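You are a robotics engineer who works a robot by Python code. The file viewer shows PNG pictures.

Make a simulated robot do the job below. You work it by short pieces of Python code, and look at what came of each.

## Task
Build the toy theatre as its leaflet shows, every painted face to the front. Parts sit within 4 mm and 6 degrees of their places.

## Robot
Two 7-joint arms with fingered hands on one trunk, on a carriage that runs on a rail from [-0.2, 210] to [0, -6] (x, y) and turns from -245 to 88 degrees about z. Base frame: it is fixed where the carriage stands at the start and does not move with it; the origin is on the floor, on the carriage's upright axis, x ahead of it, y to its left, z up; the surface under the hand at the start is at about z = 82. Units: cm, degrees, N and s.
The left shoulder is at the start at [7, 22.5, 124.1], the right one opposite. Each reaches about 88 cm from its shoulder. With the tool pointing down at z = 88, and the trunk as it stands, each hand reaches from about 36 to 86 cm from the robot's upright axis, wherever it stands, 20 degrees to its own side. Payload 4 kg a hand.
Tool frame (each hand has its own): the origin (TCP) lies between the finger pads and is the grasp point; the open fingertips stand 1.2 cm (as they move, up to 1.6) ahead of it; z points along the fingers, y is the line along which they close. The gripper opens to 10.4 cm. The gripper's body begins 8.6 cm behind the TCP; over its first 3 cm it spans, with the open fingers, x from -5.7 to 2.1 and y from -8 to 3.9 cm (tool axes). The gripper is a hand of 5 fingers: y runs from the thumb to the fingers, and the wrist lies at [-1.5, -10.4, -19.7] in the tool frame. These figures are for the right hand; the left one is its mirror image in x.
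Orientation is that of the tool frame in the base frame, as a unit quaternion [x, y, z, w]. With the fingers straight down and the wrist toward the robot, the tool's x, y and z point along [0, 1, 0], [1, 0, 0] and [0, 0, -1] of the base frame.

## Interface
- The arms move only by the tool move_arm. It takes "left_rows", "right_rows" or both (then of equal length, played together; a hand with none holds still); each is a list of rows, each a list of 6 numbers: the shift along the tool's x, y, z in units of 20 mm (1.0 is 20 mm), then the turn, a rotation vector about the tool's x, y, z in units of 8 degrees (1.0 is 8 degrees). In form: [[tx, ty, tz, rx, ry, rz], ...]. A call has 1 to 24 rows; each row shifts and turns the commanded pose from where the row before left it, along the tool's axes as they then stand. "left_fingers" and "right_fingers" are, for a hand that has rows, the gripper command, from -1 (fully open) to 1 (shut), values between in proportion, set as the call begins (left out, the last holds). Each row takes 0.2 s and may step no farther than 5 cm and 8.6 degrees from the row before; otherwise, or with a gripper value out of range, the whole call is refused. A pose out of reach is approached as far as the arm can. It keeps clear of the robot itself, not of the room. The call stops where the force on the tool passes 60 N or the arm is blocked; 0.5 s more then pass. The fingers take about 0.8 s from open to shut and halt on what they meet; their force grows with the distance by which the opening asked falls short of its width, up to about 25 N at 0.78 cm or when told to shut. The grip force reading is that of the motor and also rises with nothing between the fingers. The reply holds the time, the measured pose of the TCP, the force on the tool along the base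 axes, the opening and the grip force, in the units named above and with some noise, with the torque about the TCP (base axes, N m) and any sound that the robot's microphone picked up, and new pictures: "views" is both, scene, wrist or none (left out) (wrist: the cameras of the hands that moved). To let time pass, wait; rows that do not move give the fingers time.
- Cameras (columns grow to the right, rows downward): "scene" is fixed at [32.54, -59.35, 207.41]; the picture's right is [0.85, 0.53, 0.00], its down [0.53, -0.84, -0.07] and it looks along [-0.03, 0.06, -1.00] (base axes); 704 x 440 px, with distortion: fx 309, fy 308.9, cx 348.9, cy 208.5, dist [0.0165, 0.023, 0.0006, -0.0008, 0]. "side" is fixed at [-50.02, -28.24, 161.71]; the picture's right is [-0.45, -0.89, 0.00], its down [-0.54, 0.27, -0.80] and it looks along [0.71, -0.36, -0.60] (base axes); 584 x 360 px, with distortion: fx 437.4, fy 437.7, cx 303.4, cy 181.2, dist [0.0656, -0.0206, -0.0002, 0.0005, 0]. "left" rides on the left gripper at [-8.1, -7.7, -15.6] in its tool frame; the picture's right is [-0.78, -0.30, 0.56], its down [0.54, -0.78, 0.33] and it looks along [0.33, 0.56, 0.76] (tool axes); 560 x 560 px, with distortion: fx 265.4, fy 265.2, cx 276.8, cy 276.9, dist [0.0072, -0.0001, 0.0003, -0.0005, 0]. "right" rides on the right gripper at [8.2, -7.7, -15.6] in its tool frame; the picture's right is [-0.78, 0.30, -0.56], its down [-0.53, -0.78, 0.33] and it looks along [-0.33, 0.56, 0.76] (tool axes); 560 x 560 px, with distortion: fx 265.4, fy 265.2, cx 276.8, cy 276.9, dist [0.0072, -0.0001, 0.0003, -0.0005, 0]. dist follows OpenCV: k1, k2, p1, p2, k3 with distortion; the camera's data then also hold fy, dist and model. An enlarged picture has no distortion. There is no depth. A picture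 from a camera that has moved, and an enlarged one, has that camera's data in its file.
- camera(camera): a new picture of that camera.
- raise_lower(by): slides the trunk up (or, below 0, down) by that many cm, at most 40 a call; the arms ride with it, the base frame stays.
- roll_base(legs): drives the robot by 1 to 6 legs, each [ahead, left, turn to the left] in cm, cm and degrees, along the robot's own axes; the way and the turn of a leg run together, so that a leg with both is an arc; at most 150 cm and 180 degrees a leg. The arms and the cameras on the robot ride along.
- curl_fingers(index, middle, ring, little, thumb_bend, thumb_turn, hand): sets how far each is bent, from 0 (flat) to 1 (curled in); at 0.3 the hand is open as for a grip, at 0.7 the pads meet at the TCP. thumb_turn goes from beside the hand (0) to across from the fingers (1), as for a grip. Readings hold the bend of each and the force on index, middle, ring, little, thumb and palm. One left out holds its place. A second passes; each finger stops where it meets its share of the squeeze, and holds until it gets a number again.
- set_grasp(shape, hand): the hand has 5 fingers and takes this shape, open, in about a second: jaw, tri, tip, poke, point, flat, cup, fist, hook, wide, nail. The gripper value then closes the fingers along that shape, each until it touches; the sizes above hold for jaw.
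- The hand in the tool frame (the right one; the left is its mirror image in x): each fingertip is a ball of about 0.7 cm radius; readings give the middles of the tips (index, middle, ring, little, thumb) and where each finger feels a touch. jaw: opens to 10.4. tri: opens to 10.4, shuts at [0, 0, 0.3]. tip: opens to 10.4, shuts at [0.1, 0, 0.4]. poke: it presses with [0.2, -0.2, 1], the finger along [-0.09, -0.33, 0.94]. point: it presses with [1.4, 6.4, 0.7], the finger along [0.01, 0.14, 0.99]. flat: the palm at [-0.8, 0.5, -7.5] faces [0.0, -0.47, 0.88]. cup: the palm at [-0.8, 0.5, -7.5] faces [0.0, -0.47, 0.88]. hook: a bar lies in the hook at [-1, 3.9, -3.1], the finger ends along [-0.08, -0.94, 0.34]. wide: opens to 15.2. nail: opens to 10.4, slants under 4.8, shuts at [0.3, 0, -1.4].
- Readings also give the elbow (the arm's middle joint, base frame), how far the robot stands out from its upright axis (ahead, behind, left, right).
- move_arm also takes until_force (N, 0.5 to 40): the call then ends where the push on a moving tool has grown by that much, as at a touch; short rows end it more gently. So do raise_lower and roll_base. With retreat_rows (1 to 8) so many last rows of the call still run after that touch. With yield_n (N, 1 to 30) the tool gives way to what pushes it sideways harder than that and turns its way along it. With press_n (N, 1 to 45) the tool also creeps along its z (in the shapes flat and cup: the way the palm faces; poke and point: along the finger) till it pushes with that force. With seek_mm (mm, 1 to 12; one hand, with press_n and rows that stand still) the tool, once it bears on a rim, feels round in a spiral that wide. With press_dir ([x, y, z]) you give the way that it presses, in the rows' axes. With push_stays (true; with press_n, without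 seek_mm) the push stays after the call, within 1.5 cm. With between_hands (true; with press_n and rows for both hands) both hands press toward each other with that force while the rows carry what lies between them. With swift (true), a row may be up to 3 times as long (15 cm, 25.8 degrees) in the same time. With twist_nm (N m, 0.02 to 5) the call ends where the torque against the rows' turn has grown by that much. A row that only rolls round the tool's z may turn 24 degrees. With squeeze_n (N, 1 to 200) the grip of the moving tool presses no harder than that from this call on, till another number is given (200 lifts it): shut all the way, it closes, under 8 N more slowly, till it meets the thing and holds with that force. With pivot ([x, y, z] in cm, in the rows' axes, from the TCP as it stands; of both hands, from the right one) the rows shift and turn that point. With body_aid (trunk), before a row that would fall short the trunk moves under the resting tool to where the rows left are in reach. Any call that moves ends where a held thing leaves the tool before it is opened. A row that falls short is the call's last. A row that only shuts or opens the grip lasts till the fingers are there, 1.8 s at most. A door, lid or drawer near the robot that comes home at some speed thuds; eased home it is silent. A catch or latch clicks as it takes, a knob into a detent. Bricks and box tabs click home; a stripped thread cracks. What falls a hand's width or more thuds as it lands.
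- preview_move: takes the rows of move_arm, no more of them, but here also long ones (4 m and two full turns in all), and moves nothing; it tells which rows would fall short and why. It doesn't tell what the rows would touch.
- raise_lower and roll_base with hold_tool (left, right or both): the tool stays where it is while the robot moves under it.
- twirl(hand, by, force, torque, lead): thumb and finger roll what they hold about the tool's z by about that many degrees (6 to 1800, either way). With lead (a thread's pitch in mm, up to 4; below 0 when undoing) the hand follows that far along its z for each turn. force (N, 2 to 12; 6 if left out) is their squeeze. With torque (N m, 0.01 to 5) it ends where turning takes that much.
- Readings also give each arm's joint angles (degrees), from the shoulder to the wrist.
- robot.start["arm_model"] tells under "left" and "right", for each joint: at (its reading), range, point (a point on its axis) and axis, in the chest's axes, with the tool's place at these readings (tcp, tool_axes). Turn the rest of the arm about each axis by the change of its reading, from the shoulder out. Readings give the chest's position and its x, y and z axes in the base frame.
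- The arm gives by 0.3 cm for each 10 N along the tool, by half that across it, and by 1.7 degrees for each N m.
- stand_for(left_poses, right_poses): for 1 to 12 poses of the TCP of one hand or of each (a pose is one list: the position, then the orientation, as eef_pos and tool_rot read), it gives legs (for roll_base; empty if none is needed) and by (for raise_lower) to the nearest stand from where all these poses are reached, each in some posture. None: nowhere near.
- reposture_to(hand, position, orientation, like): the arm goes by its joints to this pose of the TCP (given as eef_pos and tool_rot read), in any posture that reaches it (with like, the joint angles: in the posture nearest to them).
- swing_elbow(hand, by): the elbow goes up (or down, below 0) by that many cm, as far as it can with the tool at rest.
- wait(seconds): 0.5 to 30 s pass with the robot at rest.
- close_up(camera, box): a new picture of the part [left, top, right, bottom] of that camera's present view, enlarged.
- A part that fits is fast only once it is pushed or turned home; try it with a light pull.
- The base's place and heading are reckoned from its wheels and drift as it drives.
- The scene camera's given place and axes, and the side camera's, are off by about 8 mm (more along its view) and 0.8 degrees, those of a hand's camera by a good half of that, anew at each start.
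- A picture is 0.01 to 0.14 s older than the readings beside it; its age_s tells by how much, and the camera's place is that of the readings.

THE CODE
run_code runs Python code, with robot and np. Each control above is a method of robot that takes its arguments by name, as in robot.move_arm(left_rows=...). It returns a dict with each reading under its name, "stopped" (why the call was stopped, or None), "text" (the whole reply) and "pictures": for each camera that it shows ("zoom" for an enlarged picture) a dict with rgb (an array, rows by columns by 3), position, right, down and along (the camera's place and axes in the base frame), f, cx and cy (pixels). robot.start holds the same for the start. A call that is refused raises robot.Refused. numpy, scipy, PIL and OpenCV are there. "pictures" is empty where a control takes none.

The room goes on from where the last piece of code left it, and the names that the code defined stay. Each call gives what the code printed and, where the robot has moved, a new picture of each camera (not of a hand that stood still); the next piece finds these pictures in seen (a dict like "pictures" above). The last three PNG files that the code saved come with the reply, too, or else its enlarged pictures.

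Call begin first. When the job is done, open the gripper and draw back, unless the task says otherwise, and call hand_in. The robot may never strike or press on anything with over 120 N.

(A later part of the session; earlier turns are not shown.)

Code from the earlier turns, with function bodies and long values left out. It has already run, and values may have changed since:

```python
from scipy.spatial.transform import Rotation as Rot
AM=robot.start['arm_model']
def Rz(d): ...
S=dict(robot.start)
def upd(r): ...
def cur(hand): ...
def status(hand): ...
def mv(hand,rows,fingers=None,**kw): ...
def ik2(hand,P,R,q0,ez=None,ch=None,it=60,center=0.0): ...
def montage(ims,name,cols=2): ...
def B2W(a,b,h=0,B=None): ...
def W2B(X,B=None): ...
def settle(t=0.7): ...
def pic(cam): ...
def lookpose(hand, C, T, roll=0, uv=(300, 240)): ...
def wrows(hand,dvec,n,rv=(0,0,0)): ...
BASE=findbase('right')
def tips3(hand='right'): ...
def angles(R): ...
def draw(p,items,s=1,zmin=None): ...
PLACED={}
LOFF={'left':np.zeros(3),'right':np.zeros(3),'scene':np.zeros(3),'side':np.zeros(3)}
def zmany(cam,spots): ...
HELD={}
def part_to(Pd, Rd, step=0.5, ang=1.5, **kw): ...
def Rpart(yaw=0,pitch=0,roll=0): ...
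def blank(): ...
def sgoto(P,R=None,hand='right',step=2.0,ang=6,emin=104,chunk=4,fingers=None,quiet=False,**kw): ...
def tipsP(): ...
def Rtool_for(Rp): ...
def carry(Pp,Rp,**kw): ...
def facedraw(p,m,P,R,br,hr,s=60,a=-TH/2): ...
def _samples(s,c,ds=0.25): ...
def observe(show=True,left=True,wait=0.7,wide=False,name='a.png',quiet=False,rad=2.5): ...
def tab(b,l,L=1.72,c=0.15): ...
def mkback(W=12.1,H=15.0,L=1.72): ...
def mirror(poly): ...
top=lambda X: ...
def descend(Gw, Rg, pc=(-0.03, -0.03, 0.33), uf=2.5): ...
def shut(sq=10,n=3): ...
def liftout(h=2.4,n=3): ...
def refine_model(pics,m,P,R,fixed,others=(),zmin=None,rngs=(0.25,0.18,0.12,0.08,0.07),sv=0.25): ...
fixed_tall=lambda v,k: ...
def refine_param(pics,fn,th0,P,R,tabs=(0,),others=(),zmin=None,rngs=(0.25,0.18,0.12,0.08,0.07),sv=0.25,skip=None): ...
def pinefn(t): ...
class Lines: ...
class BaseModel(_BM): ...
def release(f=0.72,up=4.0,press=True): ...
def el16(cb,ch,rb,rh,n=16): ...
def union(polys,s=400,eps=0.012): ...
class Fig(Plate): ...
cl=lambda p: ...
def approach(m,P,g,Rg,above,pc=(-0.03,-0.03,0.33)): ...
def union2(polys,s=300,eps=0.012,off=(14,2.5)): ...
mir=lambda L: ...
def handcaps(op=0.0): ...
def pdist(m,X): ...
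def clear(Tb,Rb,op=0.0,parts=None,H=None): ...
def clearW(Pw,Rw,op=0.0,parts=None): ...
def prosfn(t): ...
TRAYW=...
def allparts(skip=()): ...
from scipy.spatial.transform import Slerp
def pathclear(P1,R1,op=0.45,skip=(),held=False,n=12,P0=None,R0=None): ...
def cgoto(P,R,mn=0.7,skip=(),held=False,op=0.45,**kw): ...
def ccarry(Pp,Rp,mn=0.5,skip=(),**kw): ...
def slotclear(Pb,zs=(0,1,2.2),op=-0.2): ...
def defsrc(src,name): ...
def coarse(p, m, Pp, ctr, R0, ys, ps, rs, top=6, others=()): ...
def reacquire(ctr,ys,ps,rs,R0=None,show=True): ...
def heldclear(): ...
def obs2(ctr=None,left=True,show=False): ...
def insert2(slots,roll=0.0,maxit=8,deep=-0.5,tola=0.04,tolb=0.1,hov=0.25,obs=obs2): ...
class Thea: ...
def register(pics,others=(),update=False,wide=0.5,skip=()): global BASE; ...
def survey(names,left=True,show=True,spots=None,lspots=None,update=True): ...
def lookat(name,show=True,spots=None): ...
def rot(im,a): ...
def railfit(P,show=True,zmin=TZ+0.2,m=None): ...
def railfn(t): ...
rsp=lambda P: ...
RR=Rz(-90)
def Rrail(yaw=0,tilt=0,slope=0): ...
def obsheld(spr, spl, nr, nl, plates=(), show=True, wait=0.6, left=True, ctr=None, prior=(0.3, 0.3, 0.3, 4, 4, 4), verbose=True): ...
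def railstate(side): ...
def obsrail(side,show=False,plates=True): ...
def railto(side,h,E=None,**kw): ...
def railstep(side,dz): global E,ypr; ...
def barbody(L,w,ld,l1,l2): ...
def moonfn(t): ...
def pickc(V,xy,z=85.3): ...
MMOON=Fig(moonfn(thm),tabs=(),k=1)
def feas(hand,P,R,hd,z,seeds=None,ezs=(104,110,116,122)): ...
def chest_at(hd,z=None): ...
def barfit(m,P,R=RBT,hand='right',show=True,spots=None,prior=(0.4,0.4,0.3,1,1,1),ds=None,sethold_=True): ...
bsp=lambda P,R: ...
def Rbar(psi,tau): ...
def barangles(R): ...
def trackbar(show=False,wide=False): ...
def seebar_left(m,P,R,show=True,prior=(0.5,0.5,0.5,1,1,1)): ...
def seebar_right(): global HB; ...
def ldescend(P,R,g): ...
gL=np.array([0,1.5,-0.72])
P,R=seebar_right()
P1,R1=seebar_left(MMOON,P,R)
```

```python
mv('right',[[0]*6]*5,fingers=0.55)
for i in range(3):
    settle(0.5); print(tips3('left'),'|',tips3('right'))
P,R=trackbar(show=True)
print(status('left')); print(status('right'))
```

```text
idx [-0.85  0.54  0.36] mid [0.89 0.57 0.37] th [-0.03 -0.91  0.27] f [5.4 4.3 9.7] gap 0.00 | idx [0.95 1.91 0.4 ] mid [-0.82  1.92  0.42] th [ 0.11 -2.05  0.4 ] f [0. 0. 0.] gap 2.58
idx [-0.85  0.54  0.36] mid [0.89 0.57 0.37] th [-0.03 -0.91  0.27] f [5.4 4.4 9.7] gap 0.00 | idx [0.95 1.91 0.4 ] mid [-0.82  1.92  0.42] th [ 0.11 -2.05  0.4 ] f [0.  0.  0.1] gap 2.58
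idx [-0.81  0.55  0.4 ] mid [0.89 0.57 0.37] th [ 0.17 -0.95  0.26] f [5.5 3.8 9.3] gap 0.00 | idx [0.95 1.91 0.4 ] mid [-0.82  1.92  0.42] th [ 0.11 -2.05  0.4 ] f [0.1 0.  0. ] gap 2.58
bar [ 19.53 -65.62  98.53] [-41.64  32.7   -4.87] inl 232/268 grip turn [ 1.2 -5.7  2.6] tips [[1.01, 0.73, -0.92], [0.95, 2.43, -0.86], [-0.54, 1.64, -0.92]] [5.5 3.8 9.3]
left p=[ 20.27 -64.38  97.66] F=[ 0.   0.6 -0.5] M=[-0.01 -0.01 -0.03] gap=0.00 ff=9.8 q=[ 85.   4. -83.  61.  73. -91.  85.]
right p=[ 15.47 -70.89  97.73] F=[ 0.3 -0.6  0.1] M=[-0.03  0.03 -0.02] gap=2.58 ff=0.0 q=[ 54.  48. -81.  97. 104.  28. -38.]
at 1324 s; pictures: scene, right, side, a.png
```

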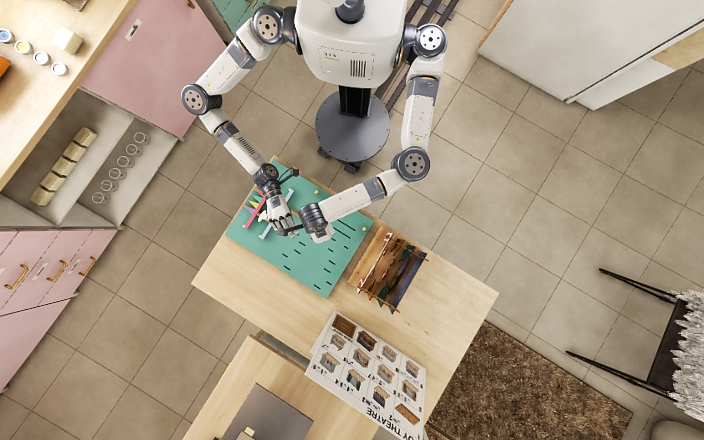

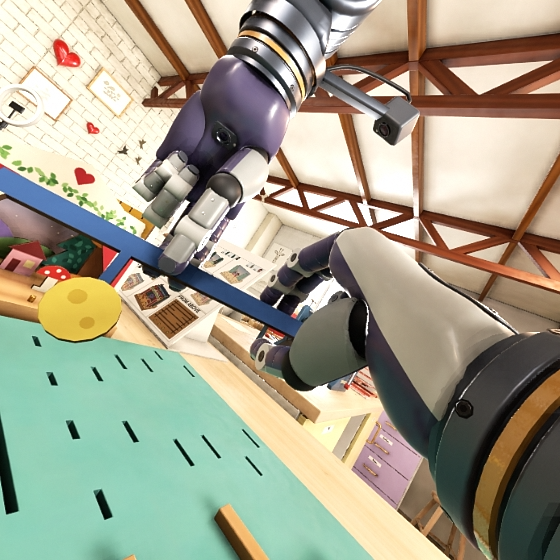

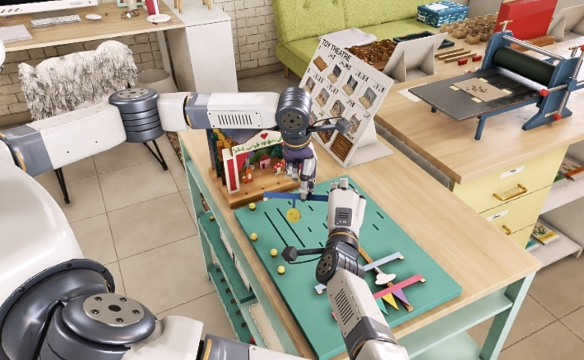

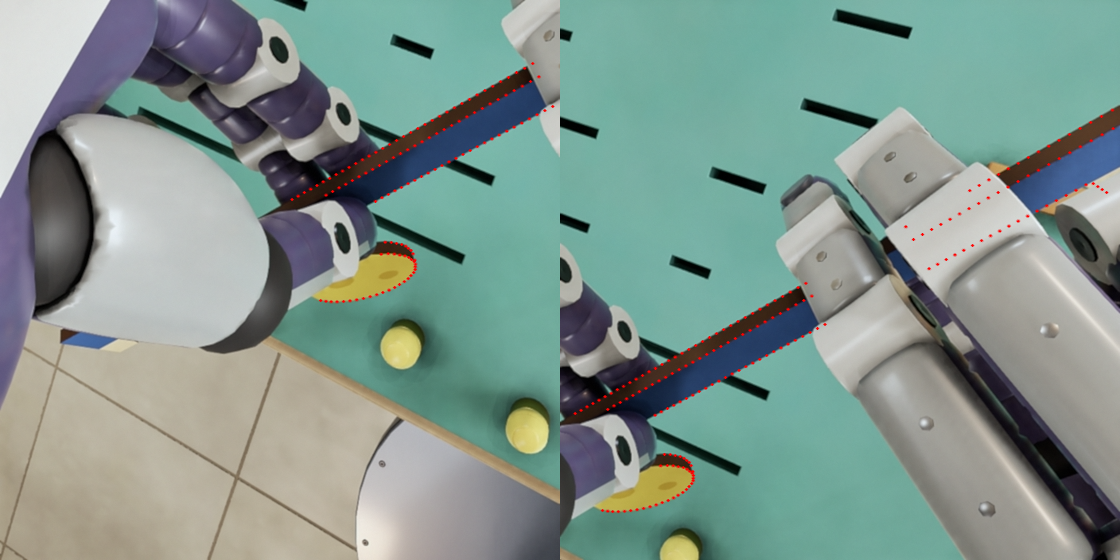

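```python
mv('right',[[0,0,-0.25,0,0,0]]*6,until_force=3)
mv('right',[[0,0,-0.5,0,0,0]]*5,until_force=3)
settle(0.6)
bsp=lambda P,R:([(P+R@[0,5,-2.5],7.5),(P+R@[0,-5,-1.5],6.5)] if HELD['hand']=='right' else [(P+R@[0,-5,-1.5],8),(P+R@[0,5,-2.5],8)])
P,R=trackbar(show=True)
print(status('left'),S['left_elbow']); print(status('right'),S['right_elbow'])
```

```text
bar [ 19.49 -65.53  98.38] [-43.72  32.81  -5.55] inl 304/310 grip turn [ 0.9 -6.   4.4] tips [[0.94, 0.53, -0.88], [0.89, 2.32, -0.72], [-0.52, 1.41, -0.77]] [5.5 4.5 9.8]
left p=[ 20.27 -64.38  97.66] F=[ 0.5  0.2 -0.8] M=[-0.02  0.02 -0.03] gap=0.00 ff=10.2 q=[ 85.   4. -83.  61.  73. -91.  85.] [37.15, -34.73, 118.24]
right p=[  9.83 -66.92 101.59] F=[ 0.9  0.4 -0.4] M=[0.   0.   0.06] gap=2.58 ff=0.1 q=[ 53.  61. -80. 112. 110.  29. -43.] [-38.98, -45.99, 110.32]
at 1329 s; pictures: scene, right, side, a.png
```

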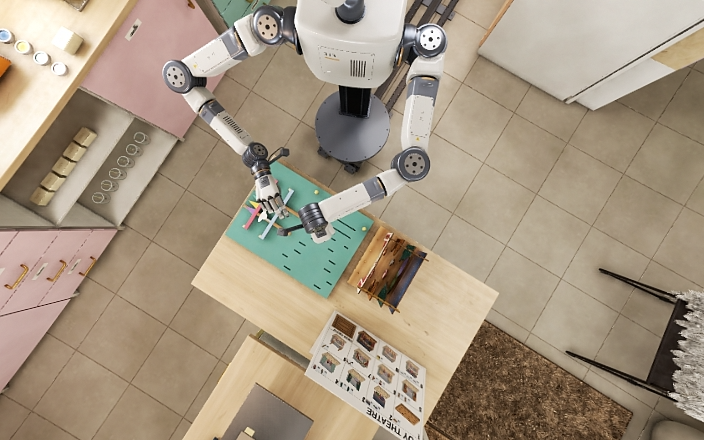

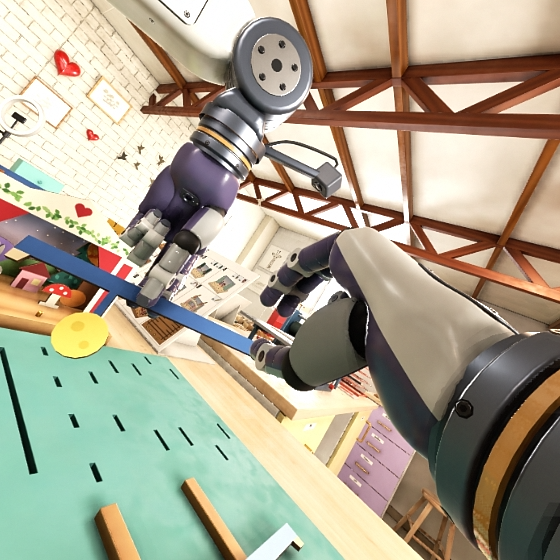

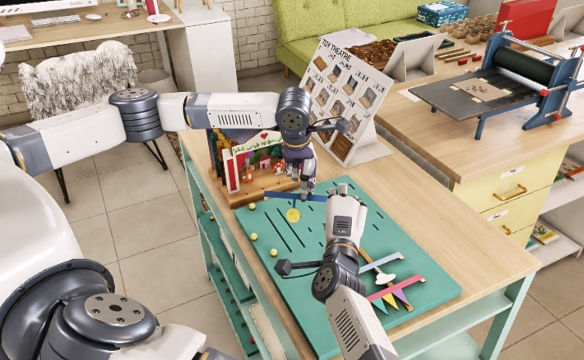

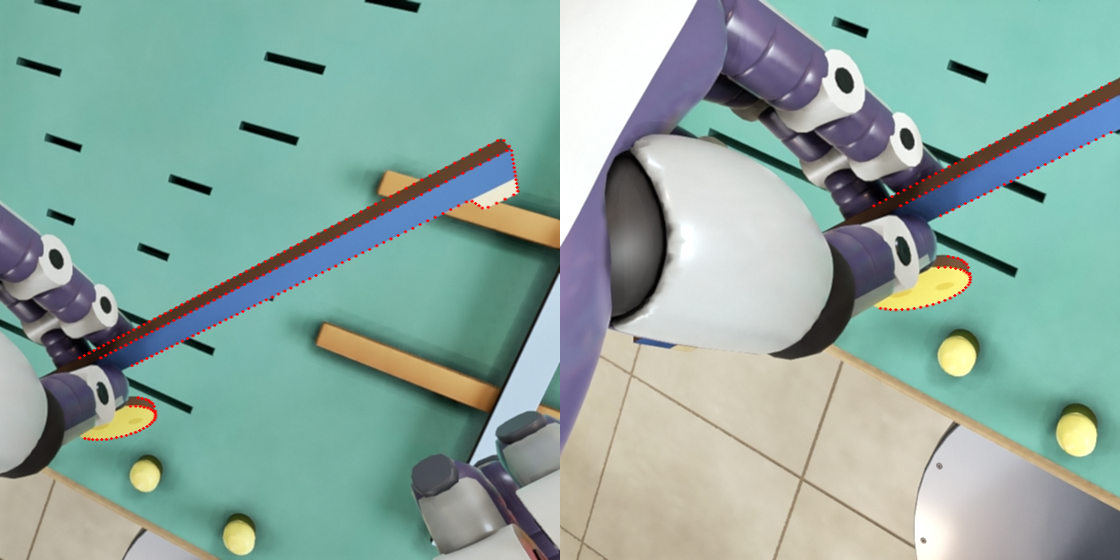

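```python
def capsH(hand,op=0.0):
    Q,Rr,I=handcaps(op)
    return (Q*[-1,1,1] if hand=='left' else Q),Rr,I
def pclear(hand,P1,R1,op=0.0,skip=(),held=False,n=14,P0=None,R0=None,onlyheld=False):
    if P0 is None: P0,R0=cur(hand)
    sl=Slerp([0,1],Rot.from_matrix([R0,R1])); parts=allparts(skip); H=capsH(hand,op); best=None
    if held:
        m=HELD['model']; a=m.poly; d=np.roll(a,-1,0)-a; pts=np.concatenate([a[i]+np.outer(np.linspace(0,1,max(2,int(np.linalg.norm(d[i])/0.4))),d[i]) for i in range(len(a))])
        Qh=HELD['t']+np.c_[np.zeros(len(pts)),pts]@HELD['R'].T; Hh=(Qh,np.full(len(Qh),0.18),np.full(len(Qh),99))
        H=Hh if onlyheld else tuple(np.r_[H[i],Hh[i]] for i in range(3))
    for u in np.linspace(0,1,n):
        P=P0+(np.asarray(P1)-P0)*u; R=sl(u).as_matrix(); c=clear(W2B(P),Rz(-BASE[3])@R,parts=parts,H=H)[0]
        if best is None or c<best[0]: best=(c,round(u,2))
    return best
def tfor(Pp,Rp):
    Rt=Rp@HELD['R'].T; return np.asarray(Pp,float)-Rt@HELD['t'],Rt
print(TRAYW.keys())
print(np.array(AM['left']['range']).T)
q=np.array(S['left_joint angles'],float)
way=[(np.array([26,-64,102.]),Rbar(-20,15)),(B2W(-18,1,22),Rpart()),(B2W(-14,1,26),Rpart()),(B2W(-5,0,26),Rpart()),(B2W(4.5,0,25),Rpart()),(B2W(4.5,0,16.8),Rpart())]
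Pp,Rp=cur('left')
for w in way:
    Pt,Rt=tfor(*w)
    q,e,el=ik2('left',Pt,Rt,q,ez=122)
    print(np.round(Pt,1),np.round(q),round(e,2),np.round(el),pclear('left',Pt,Rt,held=True,P0=Pp,R0=Rp)); Pp,Rp=Pt,Rt
print(S['chest position'],S['trunk travel left (down, up)'])
```

```text
dict_keys([])
[[ -66.  -23. -147.    2. -164. -115. -172.]
 [ 170.  147.  147.  144.  164.  115.  172.]]
[ 26.7 -62.7 101.5] [  92.    7.  -90.   70.   66. -103.  110.] 0.0 [ 39. -34. 122.] ((7.55, 'floor', 0), np.float64(0.0))
[ 35.1 -62.7 106.1] [  91.    5.  -85.   60.   51. -115.  116.] 2.03 [ 38. -35. 122.] ((9.68, 'pros', 4), np.float64(1.0))
[ 39.1 -62.6 110.1] [  91.    8.  -76.   59.   41. -115.  106.] 3.62 [ 39. -34. 122.] ((7.22, 'railL', 99), np.float64(1.0))
[ 48.1 -63.4 110.1] [  91.   12.  -74.   51.   36. -113.   96.] 0.0 [ 41. -33. 122.] ((2.7, 'pros', 99), np.float64(0.85))
[ 57.6 -63.2 109.1] [  91.   15.  -73.   38.   33. -102.   86.] 0.0 [ 43. -32. 122.] ((3.04, 'pros', 99), np.float64(0.0))
[ 57.6 -63.2 100.9] [  92.   16. -101.   40.   57.  -91.   98.] 0.0 [ 43. -31. 122.] ((-0.18, 'railL', 99), np.float64(1.0))
[-0.0, -5.95, 121.07] [-70.1, 23.9]
at 1329 s; pictures: none, as the robot has not moved
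```

```python
for z in (127,131,135):
    print(z); q=np.array(S['left_joint angles'],float); ch=chest_at(-66.9,z)
    for w in way:
        Pt,Rt=tfor(*w)
        q,e,el=ik2('left',Pt,Rt,q,ez=z-2,ch=ch)
        print(np.round(Pt,1),np.round(q),round(e,2),np.round(el))
```

```text
127
[ 26.7 -62.7 101.5] [ 87.   7. -93.  69.  63. -98. 112.] 0.0 [ 38. -34. 125.]
[ 35.1 -62.7 106.1] [  87.    5.  -88.   60.   50. -114.  119.] 0.0 [ 38. -34. 125.]
[ 39.1 -62.6 110.1] [  86.    8.  -79.   60.   41. -115.  110.] 1.36 [ 39. -33. 125.]
[ 48.1 -63.4 110.1] [  86.   13.  -77.   51.   36. -109.   99.] 0.0 [ 42. -32. 125.]
[ 57.6 -63.2 109.1] [ 86.  15. -75.  39.  33. -98.  89.] 0.0 [ 43. -31. 125.]
[ 57.6 -63.2 100.9] [  87.   14. -104.   36.   58.  -85.  100.] 0.0 [ 42. -32. 125.]
131
[ 26.7 -62.7 101.5] [  87.    5. -101.   67.   67.  -91.  114.] 0.0 [ 38. -34. 129.]
[ 35.1 -62.7 106.1] [  87.    4.  -97.   59.   57. -108.  123.] 0.0 [ 37. -34. 129.]
[ 39.1 -62.6 110.1] [  87.    9.  -88.   60.   49. -112.  115.] 0.0 [ 40. -33. 129.]
[ 48.1 -63.4 110.1] [  86.   13.  -87.   51.   45. -104.  105.] 0.0 [ 42. -32. 129.]
[ 57.6 -63.2 109.1] [ 86.  15. -89.  38.  45. -92.  95.] 0.0 [ 43. -31. 129.]
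[ 57.6 -63.2 100.9] [  89.    9. -127.   31.   77.  -76.  102.] 0.0 [ 40. -33. 129.]
135
[ 26.7 -62.7 101.5] [  88.    3. -110.   65.   71.  -84.  117.] 0.0 [ 37. -35. 133.]
[ 35.1 -62.7 106.1] [  88.    2. -107.   56.   64. -101.  127.] 0.0 [ 36. -35. 133.]
[ 39.1 -62.6 110.1] [  87.    8.  -97.   59.   55. -106.  120.] 0.0 [ 39. -33. 133.]
[ 48.1 -63.4 110.1] [ 87.  12. -97.  50.  53. -98. 110.] 0.0 [ 41. -32. 133.]
[ 57.6 -63.2 109.1] [  87.   14. -104.   36.   57.  -85.   99.] 0.0 [ 42. -32. 133.]
[ 57.6 -63.2 100.9] [  89.    1. -147.   27.  110.  -66.  102.] 8.87 [ 36. -35. 133.]
at 1329 s; pictures: none, as the robot has not moved
```

```python
upd(robot.raise_lower(by=7)); settle(0.5)
print(status('left'),S['left_elbow'],S['chest position'])
def lcarry(Pp,Rp,step=1.5,ang=4,mn=0.5,skip=(),**kw):
    Pt,Rt=tfor(Pp,Rp); c=pclear('left',Pt,Rt,held=True,skip=skip); print('clear',c)
    if c[0][0]<mn: raise RuntimeError('tight')
    return sgoto(Pt,Rt,hand='left',step=step,ang=ang,chunk=8,**kw)
lcarry([25,-64,105],Rbar(-22,16)); P,R=trackbar()
lcarry(B2W(-19,1,21.5),Rpart()); settle(0.5); P,R=trackbar(show=True)
```

```text
left p=[ 20.41 -64.44 104.69] F=[-0.3  0.4  0.2] M=[-0.01  0.01 -0.02] gap=0.00 ff=10.1 q=[ 86.   4. -83.  61.  74. -91.  86.] [37.42, -34.63, 125.28] [0.07, -6.06, 127.72]
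clear ((13.71, 'floor', 0), np.float64(1.0))
left p=[ 25.83 -62.5  104.52] F=[-0.3  0.1 -0.3] M=[-0.01  0.02 -0.01] gap=0.00 ff=9.9 q=[  88.    7.  -90.   70.   63. -101.  110.] elbow [38.68, -34.03, 126.27] err 0.23 0.2
bar [ 25.16 -64.05 105.17] [-21.05  16.29  -0.7 ] inl 322/326 grip turn [ 1.8 -6.5  3.3] tips [[0.86, 0.48, -0.81], [0.9, 2.3, -0.74], [-0.53, 1.42, -0.81]] [ 6.1  4.2 10.3]
clear ((10.27, 'pros', 4), np.float64(1.0))
left p=[ 33.9  -62.77 105.54] F=[-0.2  0.4 -0.3] M=[-0.01  0.02  0.  ] gap=0.00 ff=10.2 q=[  90.    3.  -97.   59.   59. -111.  122.] elbow [36.93, -34.82, 127.22] err 0.19 0.4
bar [ 33.7  -64.23 106.09] [ 1.32 -0.34 -0.06] inl 314/317 grip turn [ 1.8 -6.4  3.4] tips [[0.86, 0.47, -0.81], [0.89, 2.3, -0.74], [-0.53, 1.41, -0.81]] [ 6.1  4.3 10.3]
at 1335 s; pictures: scene, right, left, side, a.png
```

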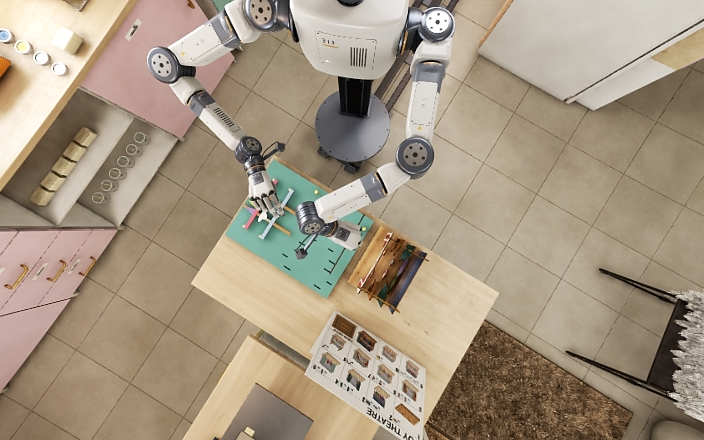

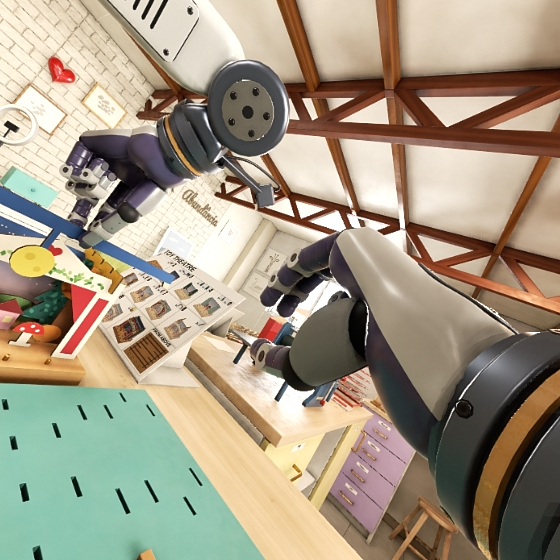

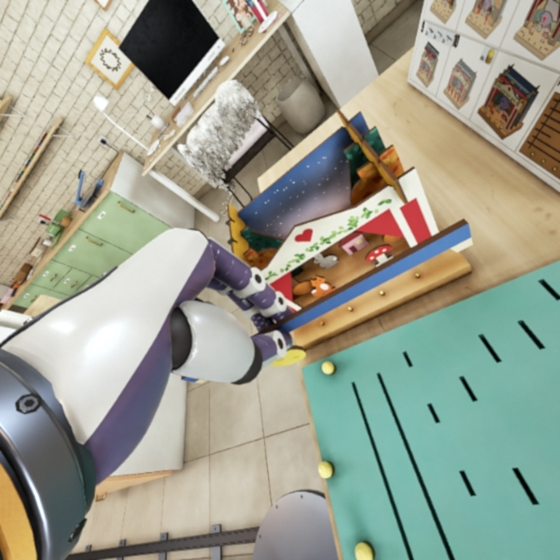

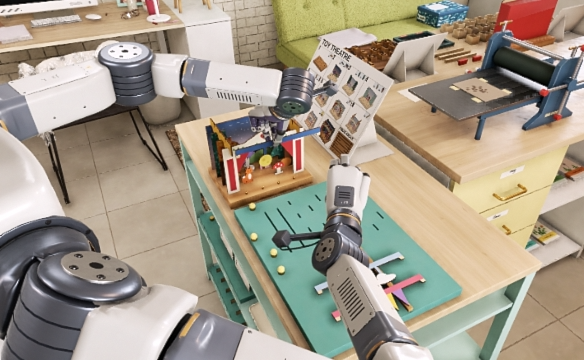

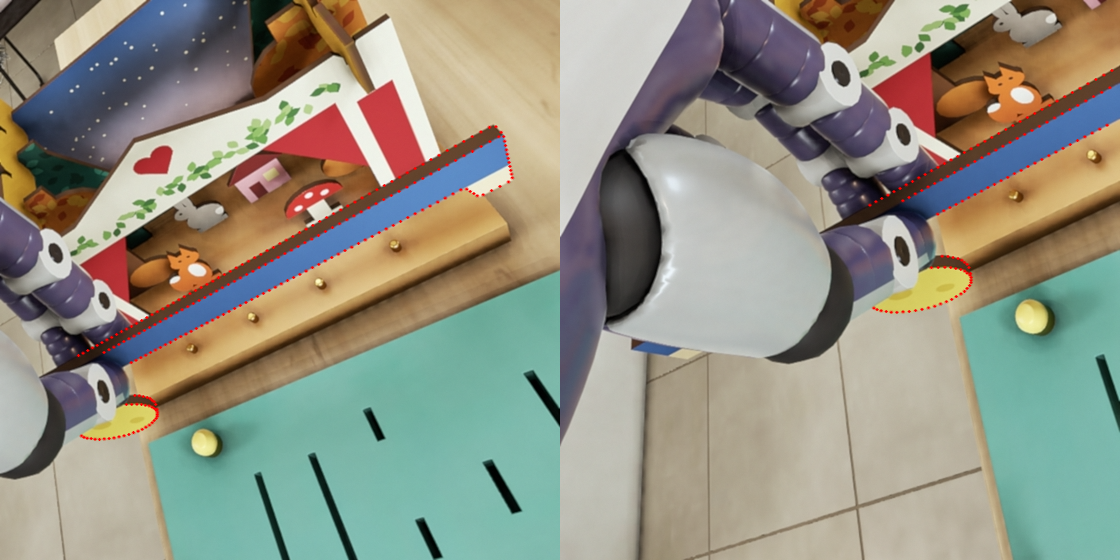

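```python
print(LOFF,BASE)
pl=zmany('left',[(B2W(-3,-2,8),16),(B2W(-2,-9,12),9)])
B0_=BASE.copy()
pl2,il=register(pl,[(MMOON,P,R)],update=True)
print(BASE,BASE-B0_,il['inl'],il['ntot'],il['tilt'])
montage([draw(p,[(Thea(),BASE[:3],Rz(BASE[3]),(0,120,255))]) for p in pl2],'a.png')
```

```text
{'left': array([-0.18, -0.12, -0.02]), 'right': array([0., 0., 0.]), 'scene': array([0., 0., 0.]), 'side': array([0., 0., 0.])} [ 52.8  -64.79  84.48   1.09]
[ 52.64 -64.87  84.38   1.01] [-0.16 -0.07 -0.1  -0.08] 2080 2508 [-0.1  -0.   -0.08]
at 1335 s; pictures: a.png
```

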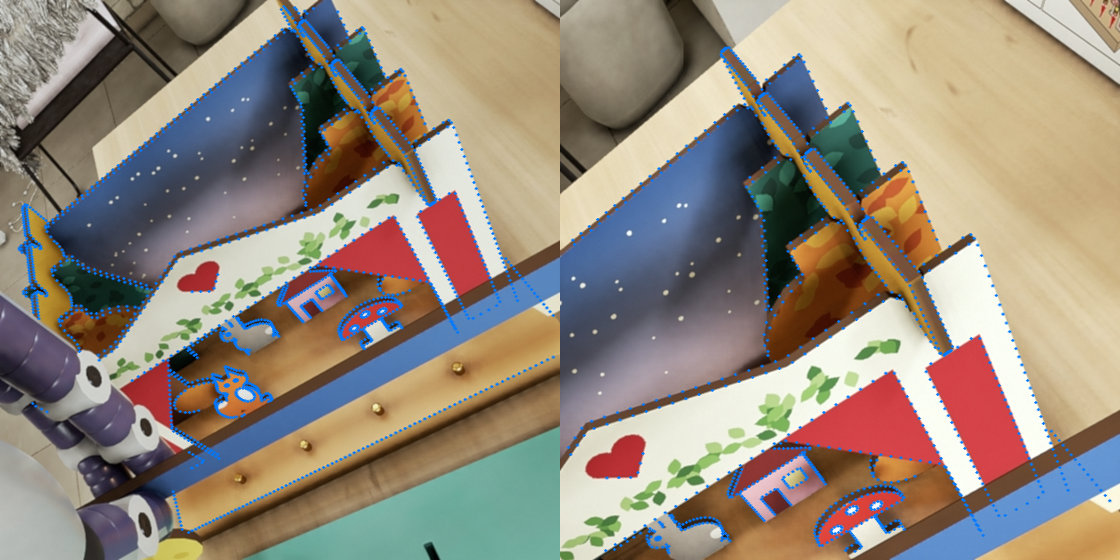

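```python
P,R=trackbar()
lcarry(B2W(-12,0.5,25.3),Rpart()); 
lcarry(B2W(-2,0,25.5),Rpart()); 
lcarry(B2W(4.5,0,24.5),Rpart()); settle(0.5)
P,R=trackbar(); print(W2B(P),angles(R))
lcarry(B2W(4.5,0,21),Rpart(),step=0.8,until_force=2); settle(0.5)
P,R=trackbar(show=True); print(W2B(P),angles(R))
```

```text
bar [ 33.69 -64.23 106.1 ] [ 1.31 -0.35 -0.08] inl 313/317 grip turn [ 1.9 -6.4  3.4] tips [[0.86, 0.47, -0.82], [0.9, 2.29, -0.74], [-0.53, 1.41, -0.81]] [ 6.1  4.3 10.3]
clear ((5.41, 'pros', 99), np.float64(1.0))
left p=[ 41.08 -63.2  109.2 ] F=[0.3 0.  0.2] M=[-0.03 -0.02  0.  ] gap=0.00 ff=10.2 q=[  93.   10.  -96.   58.   57. -109.  113.] elbow [40.03, -33.31, 128.95] err 0.18 0.5
clear ((2.14, 'pros', 99), np.float64(0.54))
left p=[ 50.81 -63.51 109.42] F=[ 0.8 -0.7  0.4] M=[-0.01  0.04 -0.02] gap=0.00 ff=10.1 q=[  94.   15.  -98.   50.   56. -100.  102.] elbow [42.39, -31.99, 129.08] err 0.14 0.3
clear ((3.12, 'back', 99), np.float64(1.0))
left p=[ 57.51 -63.27 108.51] F=[ 0.  -0.7  0. ] M=[ 0.03 -0.04  0.02] gap=0.00 ff=10.0 q=[ 92.  16. -98.  41.  53. -92.  95.] elbow [43.43, -30.99, 128.5] err 0.12 0.3
bar [ 57.24 -64.87 108.98] [ 1.33 -0.12  0.45] inl 320/326 grip turn [ 1.  -6.7  2.9] tips [[0.83, 0.52, -0.76], [0.88, 2.35, -0.7], [-0.55, 1.47, -0.77]] [ 6.2  4.3 10.4]
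[ 4.6  -0.08 24.6 ] [ 0.32 -0.12  0.45]
clear ((1.87, 'back', 99), np.float64(0.69))
left p=[ 57.36 -63.21 104.93] F=[0.3 0.1 0.1] M=[ 0.02 -0.01 -0.03] gap=0.00 ff=10.5 q=[ 89.  17. -97.  41.  52. -90.  97.] elbow [43.74, -31.18, 126.52] err 0.10 0.6
bar [ 57.   -64.67 105.81] [-0.32  0.11 -1.61] inl 280/319 grip turn [ 3.  -6.6  4. ] tips [[0.96, 0.4, -0.96], [0.97, 2.23, -0.85], [-0.44, 1.32, -0.94]] [ 6.   4.3 10.4]
[ 4.36  0.12 21.43] [-1.33  0.11 -1.61]
at 1343 s; pictures: scene, left, side, a.png
```

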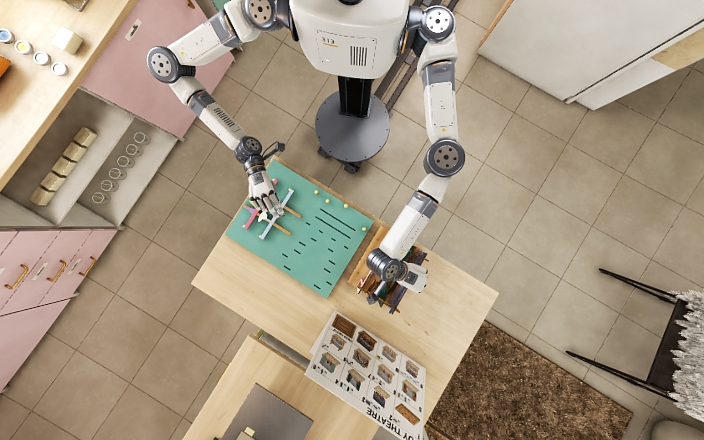

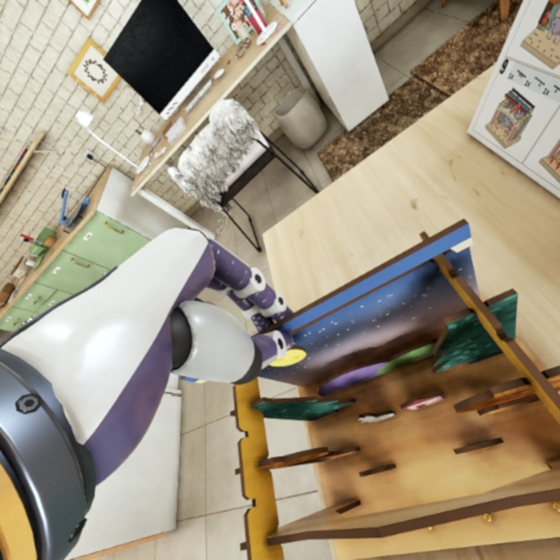

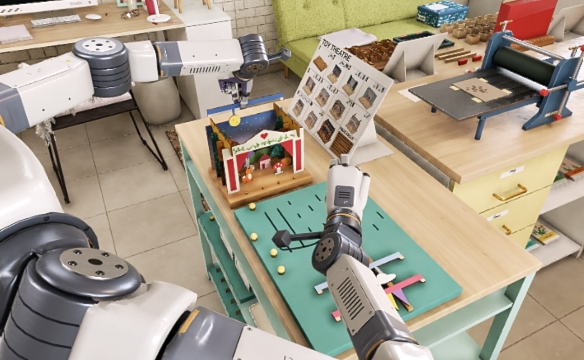

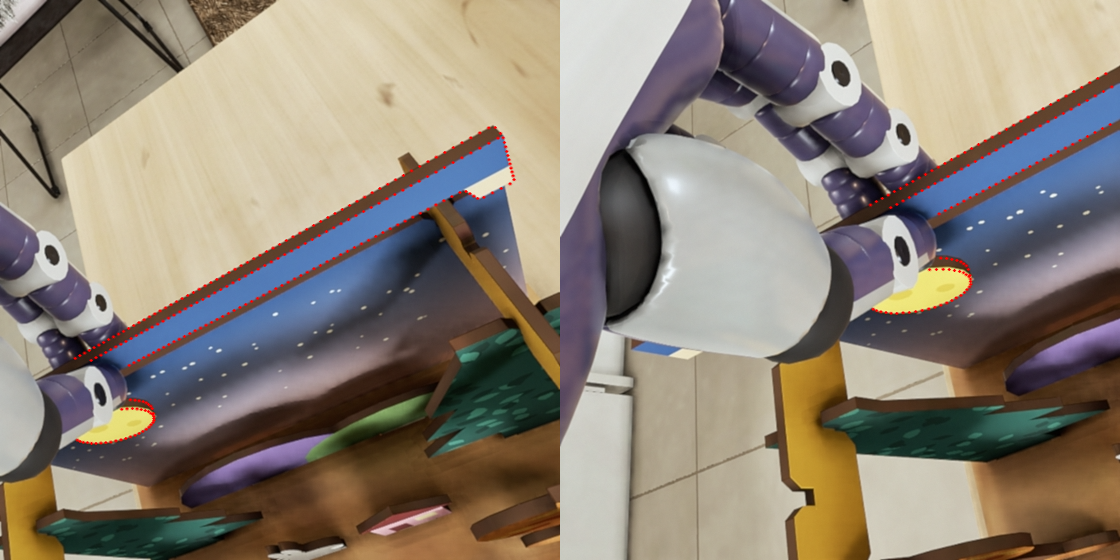

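```python
pr=zmany('right',[(B2W(2,0,15),15),(B2W(4.5,8,18),6)])
print(pic('right')['position'])
pr2,ir=register(pr,[(MMOON,P,R)]); print(ir['inl'],ir['ntot'],ir['tilt'],LOFF)
montage([draw(p,[(Thea(),BASE[:3],Rz(BASE[3]),(0,120,255)),(MMOON,P,R,(255,0,0))]) for p in pr2],'a.png')
```

```text
[ -0.35 -49.58 109.5 ]
666 901 [-0.2   0.22 -0.01] {'left': array([-0.18, -0.12, -0.02]), 'right': array([ 0.02, -0.03, -0.08]), 'scene': array([0., 0., 0.]), 'side': array([0., 0., 0.])}
at 1343 s; pictures: a.png
```

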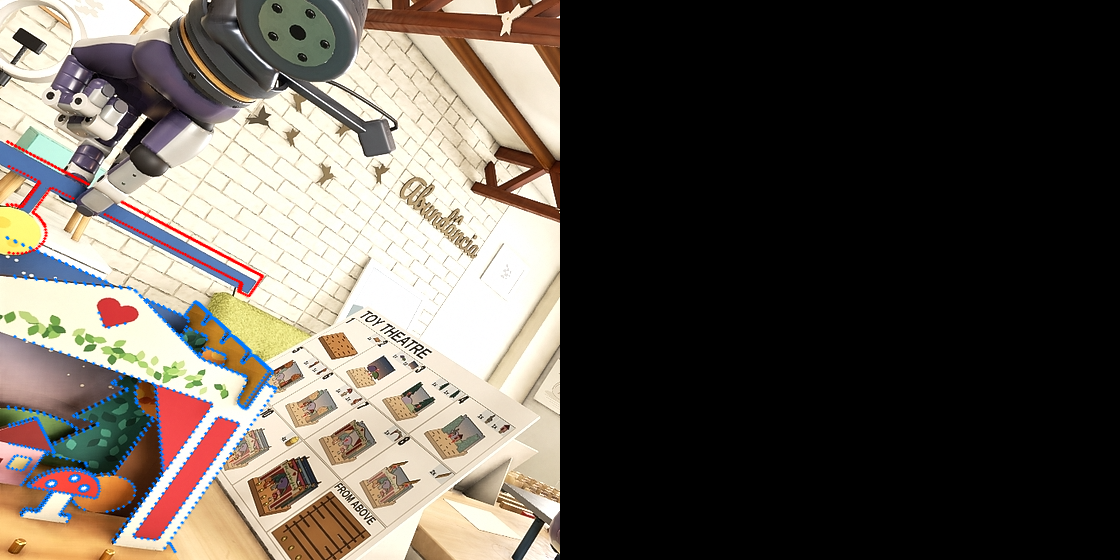

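```python
print(status('right'),S['right_elbow']); print(cur('right')[1])
```

```text
right p=[  9.71 -66.97 108.68] F=[-0.6  0.1  0. ] M=[-0.01 -0.02  0.  ] gap=2.58 ff=0.1 q=[ 54.  62. -80. 113. 110.  29. -43.] [-39.07, -45.93, 117.23]
[[ 0.57  0.4   0.72]
 [ 0.82 -0.28 -0.49]
 [ 0.    0.87 -0.49]]
at 1343 s; pictures: none, as the robot has not moved
```

```python
q0=np.array(S['right_joint angles'],float); Pc,Rc=cur('right'); rg=np.array(AM['right']['range'])
T=B2W(2,3,15)
cands=[]
for C in ([8,-52,113],[14,-54,113],[18,-56,112],[14,-60,114]):
  for uv in ((150,200),(200,200),(280,150),(150,280),(120,120)):
    for roll in range(-120,121,15):
        Pt,Rt=lookpose('right',np.array(C,float),T,roll,uv)
        ang=np.degrees(Rot.from_matrix(Rc.T@Rt).magnitude())
        if ang>50: continue
        q,e,el=ik2('right',Pt,Rt,q0,ez=117,it=40)
        if e<0.05:
            m=min(np.min(q-rg[:,0]),np.min(rg[:,1]-q),abs(q[5])-5,q[3]-15); cands.append((m,ang,C,uv,roll,Pt,Rt,q,el))
cands.sort(key=lambda t:t[1]-t[0])
for c in cands[:14]: print(round(c[0]),round(c[1]),c[2],c[3],c[4],np.round(c[5]),np.round(c[6][:,2],2),np.round(c[7]),np.round(c[8]))
```

```text
16 32 [14, -60, 114] (150, 280) 0 [ 30. -69. 109.] [ 0.75 -0.03 -0.66] [ 69.  28. -78.  70. -20.  21.  93.] [-20. -54. 117.]
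20 37 [14, -60, 114] (150, 280) -15 [ 31. -69. 111.] [ 0.75 -0.13 -0.65] [ 69.  26. -73.  70. -30.  25.  89.] [-19. -54. 117.]
25 42 [14, -60, 114] (200, 200) 0 [ 28. -69. 104.] [ 0.5  -0.02 -0.87] [ 69.  27. -74.  71. 112. -30. -43.] [-19. -54. 117.]
27 45 [14, -60, 114] (200, 200) -15 [ 28. -70. 106.] [ 0.5  -0.19 -0.84] [ 69.  26. -70.  72. 104. -32. -52.] [-19. -54. 117.]
16 33 [14, -60, 114] (150, 200) -15 [ 27. -72. 107.] [ 0.57 -0.18 -0.8 ] [ 69.  30. -74.  75. 105. -21. -40.] [-21. -54. 117.]
6 26 [8, -52, 113] (150, 280) 15 [ 22. -64. 107.] [ 0.8  -0.07 -0.6 ] [ 65.  45. -86. 100. 109.  11. -21.] [-30. -51. 117.]
17 38 [14, -60, 114] (150, 200) -30 [ 28. -72. 109.] [ 0.58 -0.32 -0.75] [ 69.  28. -70.  76. 103. -22. -53.] [-20. -54. 117.]
1 22 [8, -52, 113] (150, 280) 0 [ 23. -64. 109.] [ 0.78 -0.16 -0.61] [ 65.  45. -82. 100.  90.   6. -16.] [-30. -51. 117.]
14 35 [14, -60, 114] (150, 200) 0 [ 27. -71. 104.] [ 0.57 -0.03 -0.82] [ 69.  31. -78.  75. 105. -19. -26.] [-22. -53. 117.]
24 46 [14, -60, 114] (150, 280) -30 [ 31. -68. 113.] [ 0.76 -0.22 -0.61] [ 69.  25. -69.  72. -40.  29.  84.] [-18. -54. 117.]
23 45 [14, -60, 114] (200, 200) 15 [ 27. -68. 102.] [ 0.52  0.14 -0.84] [ 69.  29. -79.  71. 119. -28. -34.] [-20. -54. 117.]
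16 40 [18, -56, 112] (200, 200) -15 [ 31. -68. 105.] [ 0.49 -0.25 -0.84] [ 70.  25. -77.  77.  81. -21. -24.] [-18. -54. 117.]
3 27 [14, -54, 113] (150, 280) 15 [ 28. -66. 106.] [ 0.78 -0.05 -0.63] [ 68.  35. -88.  89. 114.   8. -24.] [-24. -53. 117.]
2 26 [18, -56, 112] (150, 280) 0 [ 33. -67. 107.] [ 0.75 -0.12 -0.65] [ 70.  26. -85.  76.  26.   7.  50.] [-19. -54. 117.]
at 1343 s; pictures: none, as the robot has not moved
```

```python
RBACK=cur('right')
Pv,Rv=lookpose('right',np.array([8,-52,114.]),T,15,(150,280)); RVIEW=(Pv,Rv)
sgoto(Pv,Rv,emin=108)
spl_=lambda P,R:[(B2W(2,0,14),14),(P+R@[0,7,-3],7),(P+R@[0,-7,-3],7)]
spr_=lambda P,R:[(P+R@[0,-6,-2],9),(P+R@[0,5,-4],8),(B2W(0,-3,8),18)]
P,R=obsheld(spr_,spl_,2,3); print(angles(R))
```

```text
right p=[ 21.91 -63.58 107.61] F=[ 0.2 -0.5  0.6] M=[-0.01  0.   -0.05] gap=2.58 ff=0.1 q=[ 63.  46. -82. 101. 126.   8. -38.] elbow [-30.49, -50.8, 116.32] err 0.24 0.2
base r 2254/3224 l 2014/2345 held 974/1085 [ 4.51  0.1  21.06] F [-0.3 -0.6 -0.2]
[-0.23  0.11  0.03]
at 1346 s; pictures: scene, right, side, a.png
```

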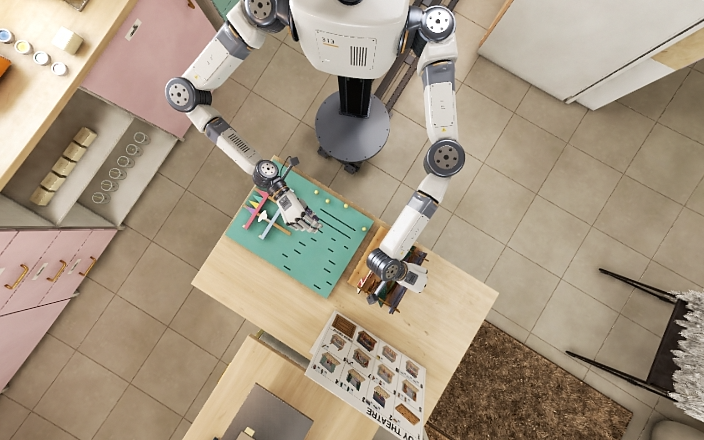

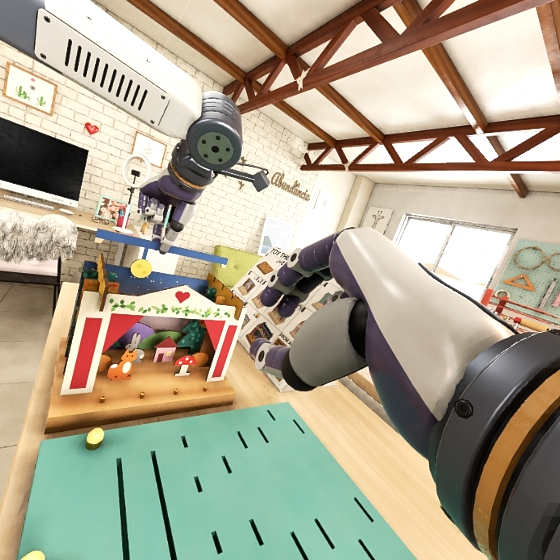

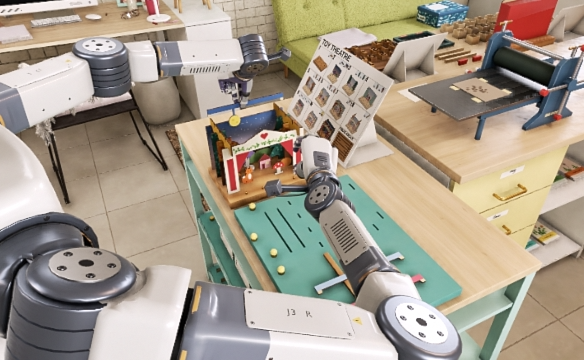

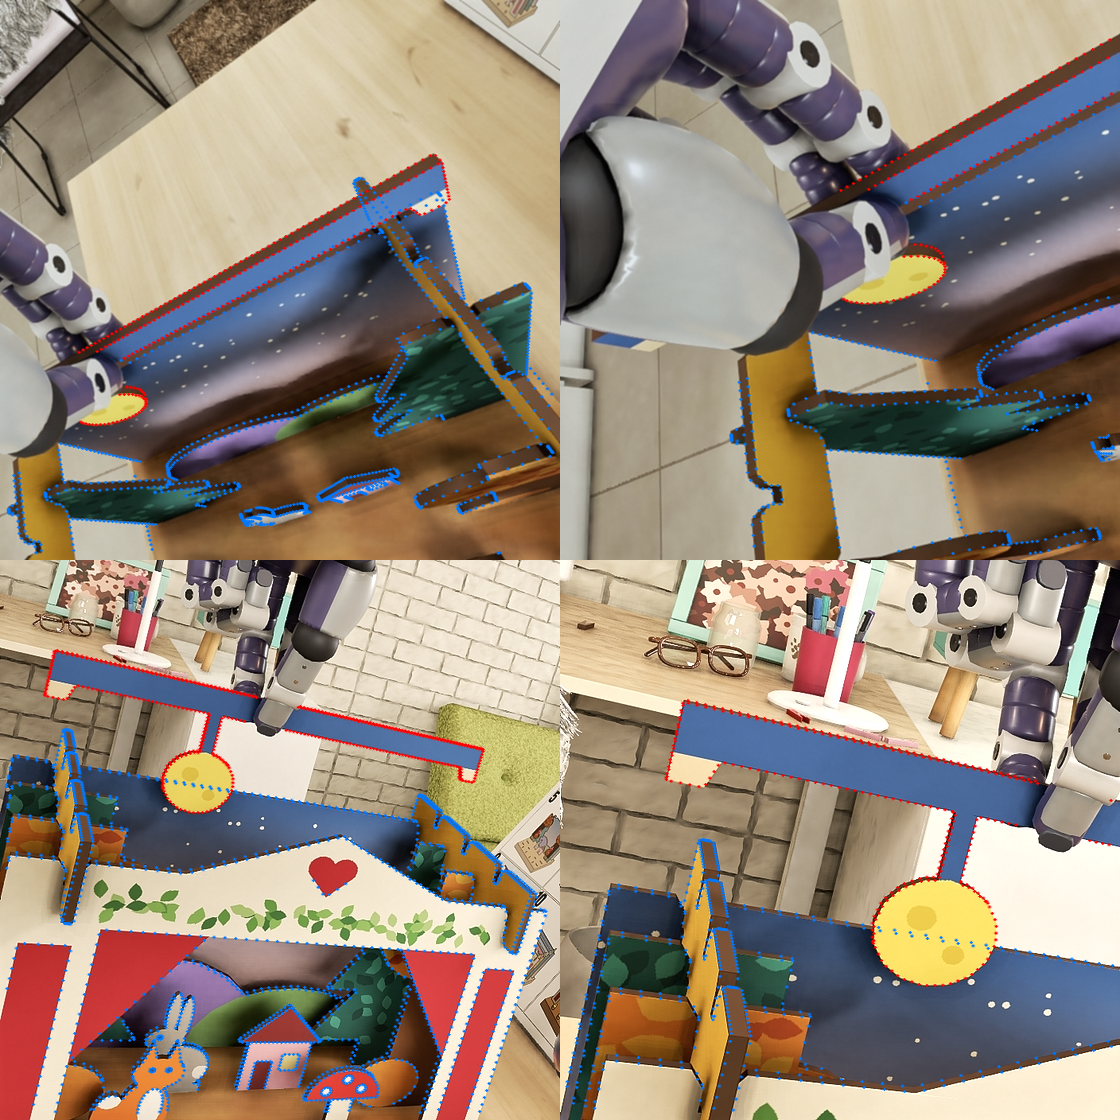

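```python
for n in ('railL','railR'): print(n,PLACED[n][1],Rot.from_matrix(RR.T@PLACED[n][2]).as_euler('ZYX',degrees=True))
def notchB(side,a):
    m,P0,R0=PLACED['rail'+side]; return P0+R0@[0,a,-1.0]
print(RR, notchB('L',4.5),notchB('R',4.5))
def barstate(a):
    P,R=W2B(HELD['P']),Rz(-BASE[3])@HELD['Rw']; o=np.array([notchB(s,a)-(P+R@[0,b,-1.4]) for s,b in (('L',10),('R',-10))])
    print('  need L',np.round(o[0],2),'R',np.round(o[1],2),'ang',np.round(angles(HELD['Rw']),2),'F',np.array(S['left_contact_force']),'M',np.array(S['left_moment'])); return o
def bartarget(a,dh):
    L,Rr=notchB('L',a),notchB('R',a); c=(L+Rr)/2; d=L-Rr
    return B2W(c[0],c[1],c[2]+1.4+dh),Rpart(np.degrees(np.arctan2(-d[0],d[1])),0,np.degrees(np.arctan2(d[2],d[1])))
barstate(4.5)
part_to(*bartarget(4.5,2.2),until_force=2)
P,R=obsheld(spr_,spl_,2,3,show=False); barstate(4.5); blank()
```

```text
railL [-0.03  9.96 16.43] [0.32 0.36 0.11]
railR [  0.02 -10.03  16.42] [0.2  0.51 0.04]
[[ 0.  1.  0.]
 [-1.  0. -0.]
 [-0.  0.  1.]] [ 4.47  9.99 15.44] [  4.53 -10.01  15.43]
  need L [-0.08 -0.1  -4.23] R [ 0.06 -0.1  -4.23] ang [-0.23  0.11  0.03] F [-0.3 -0.6 -0.2] M [ 0.   -0.02  0.  ]
base r 2084/3152 l 2106/2477 held 995/1095 [ 4.53 -0.05 19.  ] F [ 0.2 -0.5  0.3]
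  need L [ 0.22  0.06 -2.07] R [-0.29  0.05 -2.26] ang [ 1.61 -0.26 -0.48] F [ 0.2 -0.5  0.3] M [-0.01 -0.04 -0.01]
at 1348 s; pictures: scene, left, side, a.png
```

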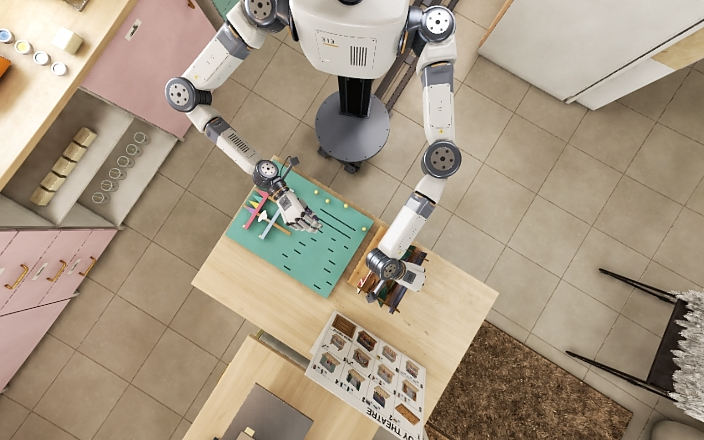

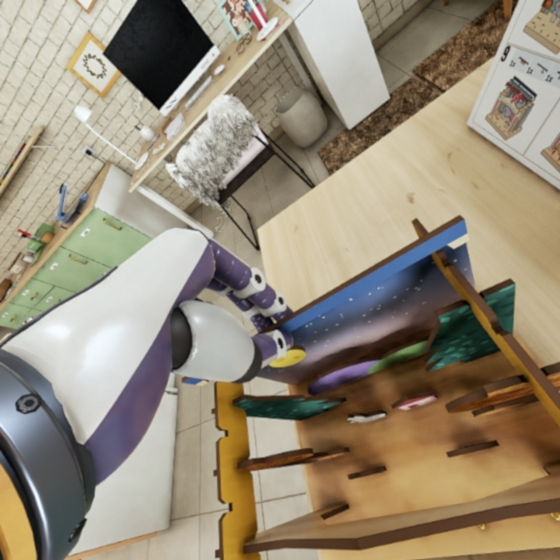

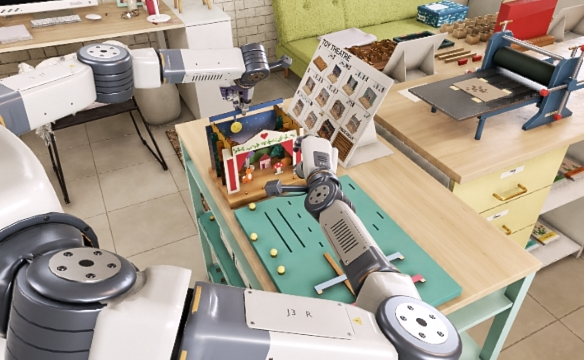

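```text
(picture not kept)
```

```python
print(tips3('left'))
part_to(*bartarget(4.5,1.3),step=0.3,until_force=2)
P,R=obsheld(spr_,spl_,2,3,show=True); o=barstate(4.5); print(tips3('left'))
```

```text
idx [-0.91  0.48  0.55] mid [0.91 0.61 0.36] th [ 0.   -0.88  0.27] f [5.3 4.4 9.8] gap 0.00
base r 2148/3180 l 2067/2401 held 1007/1088 [ 4.46 -0.04 18.17] F [ 0.2 -0.8 -0.9]
  need L [ 0.08  0.03 -1.33] R [-0.    0.03 -1.35] ang [ 0.41 -0.07 -0.03] F [ 0.2 -0.8 -0.9] M [0.02 0.01 0.02]
idx [-0.91  0.48  0.55] mid [0.91 0.61 0.36] th [ 0.   -0.88  0.27] f [5.4 4.5 9.9] gap 0.00
at 1350 s; pictures: scene, left, side, a.png
```

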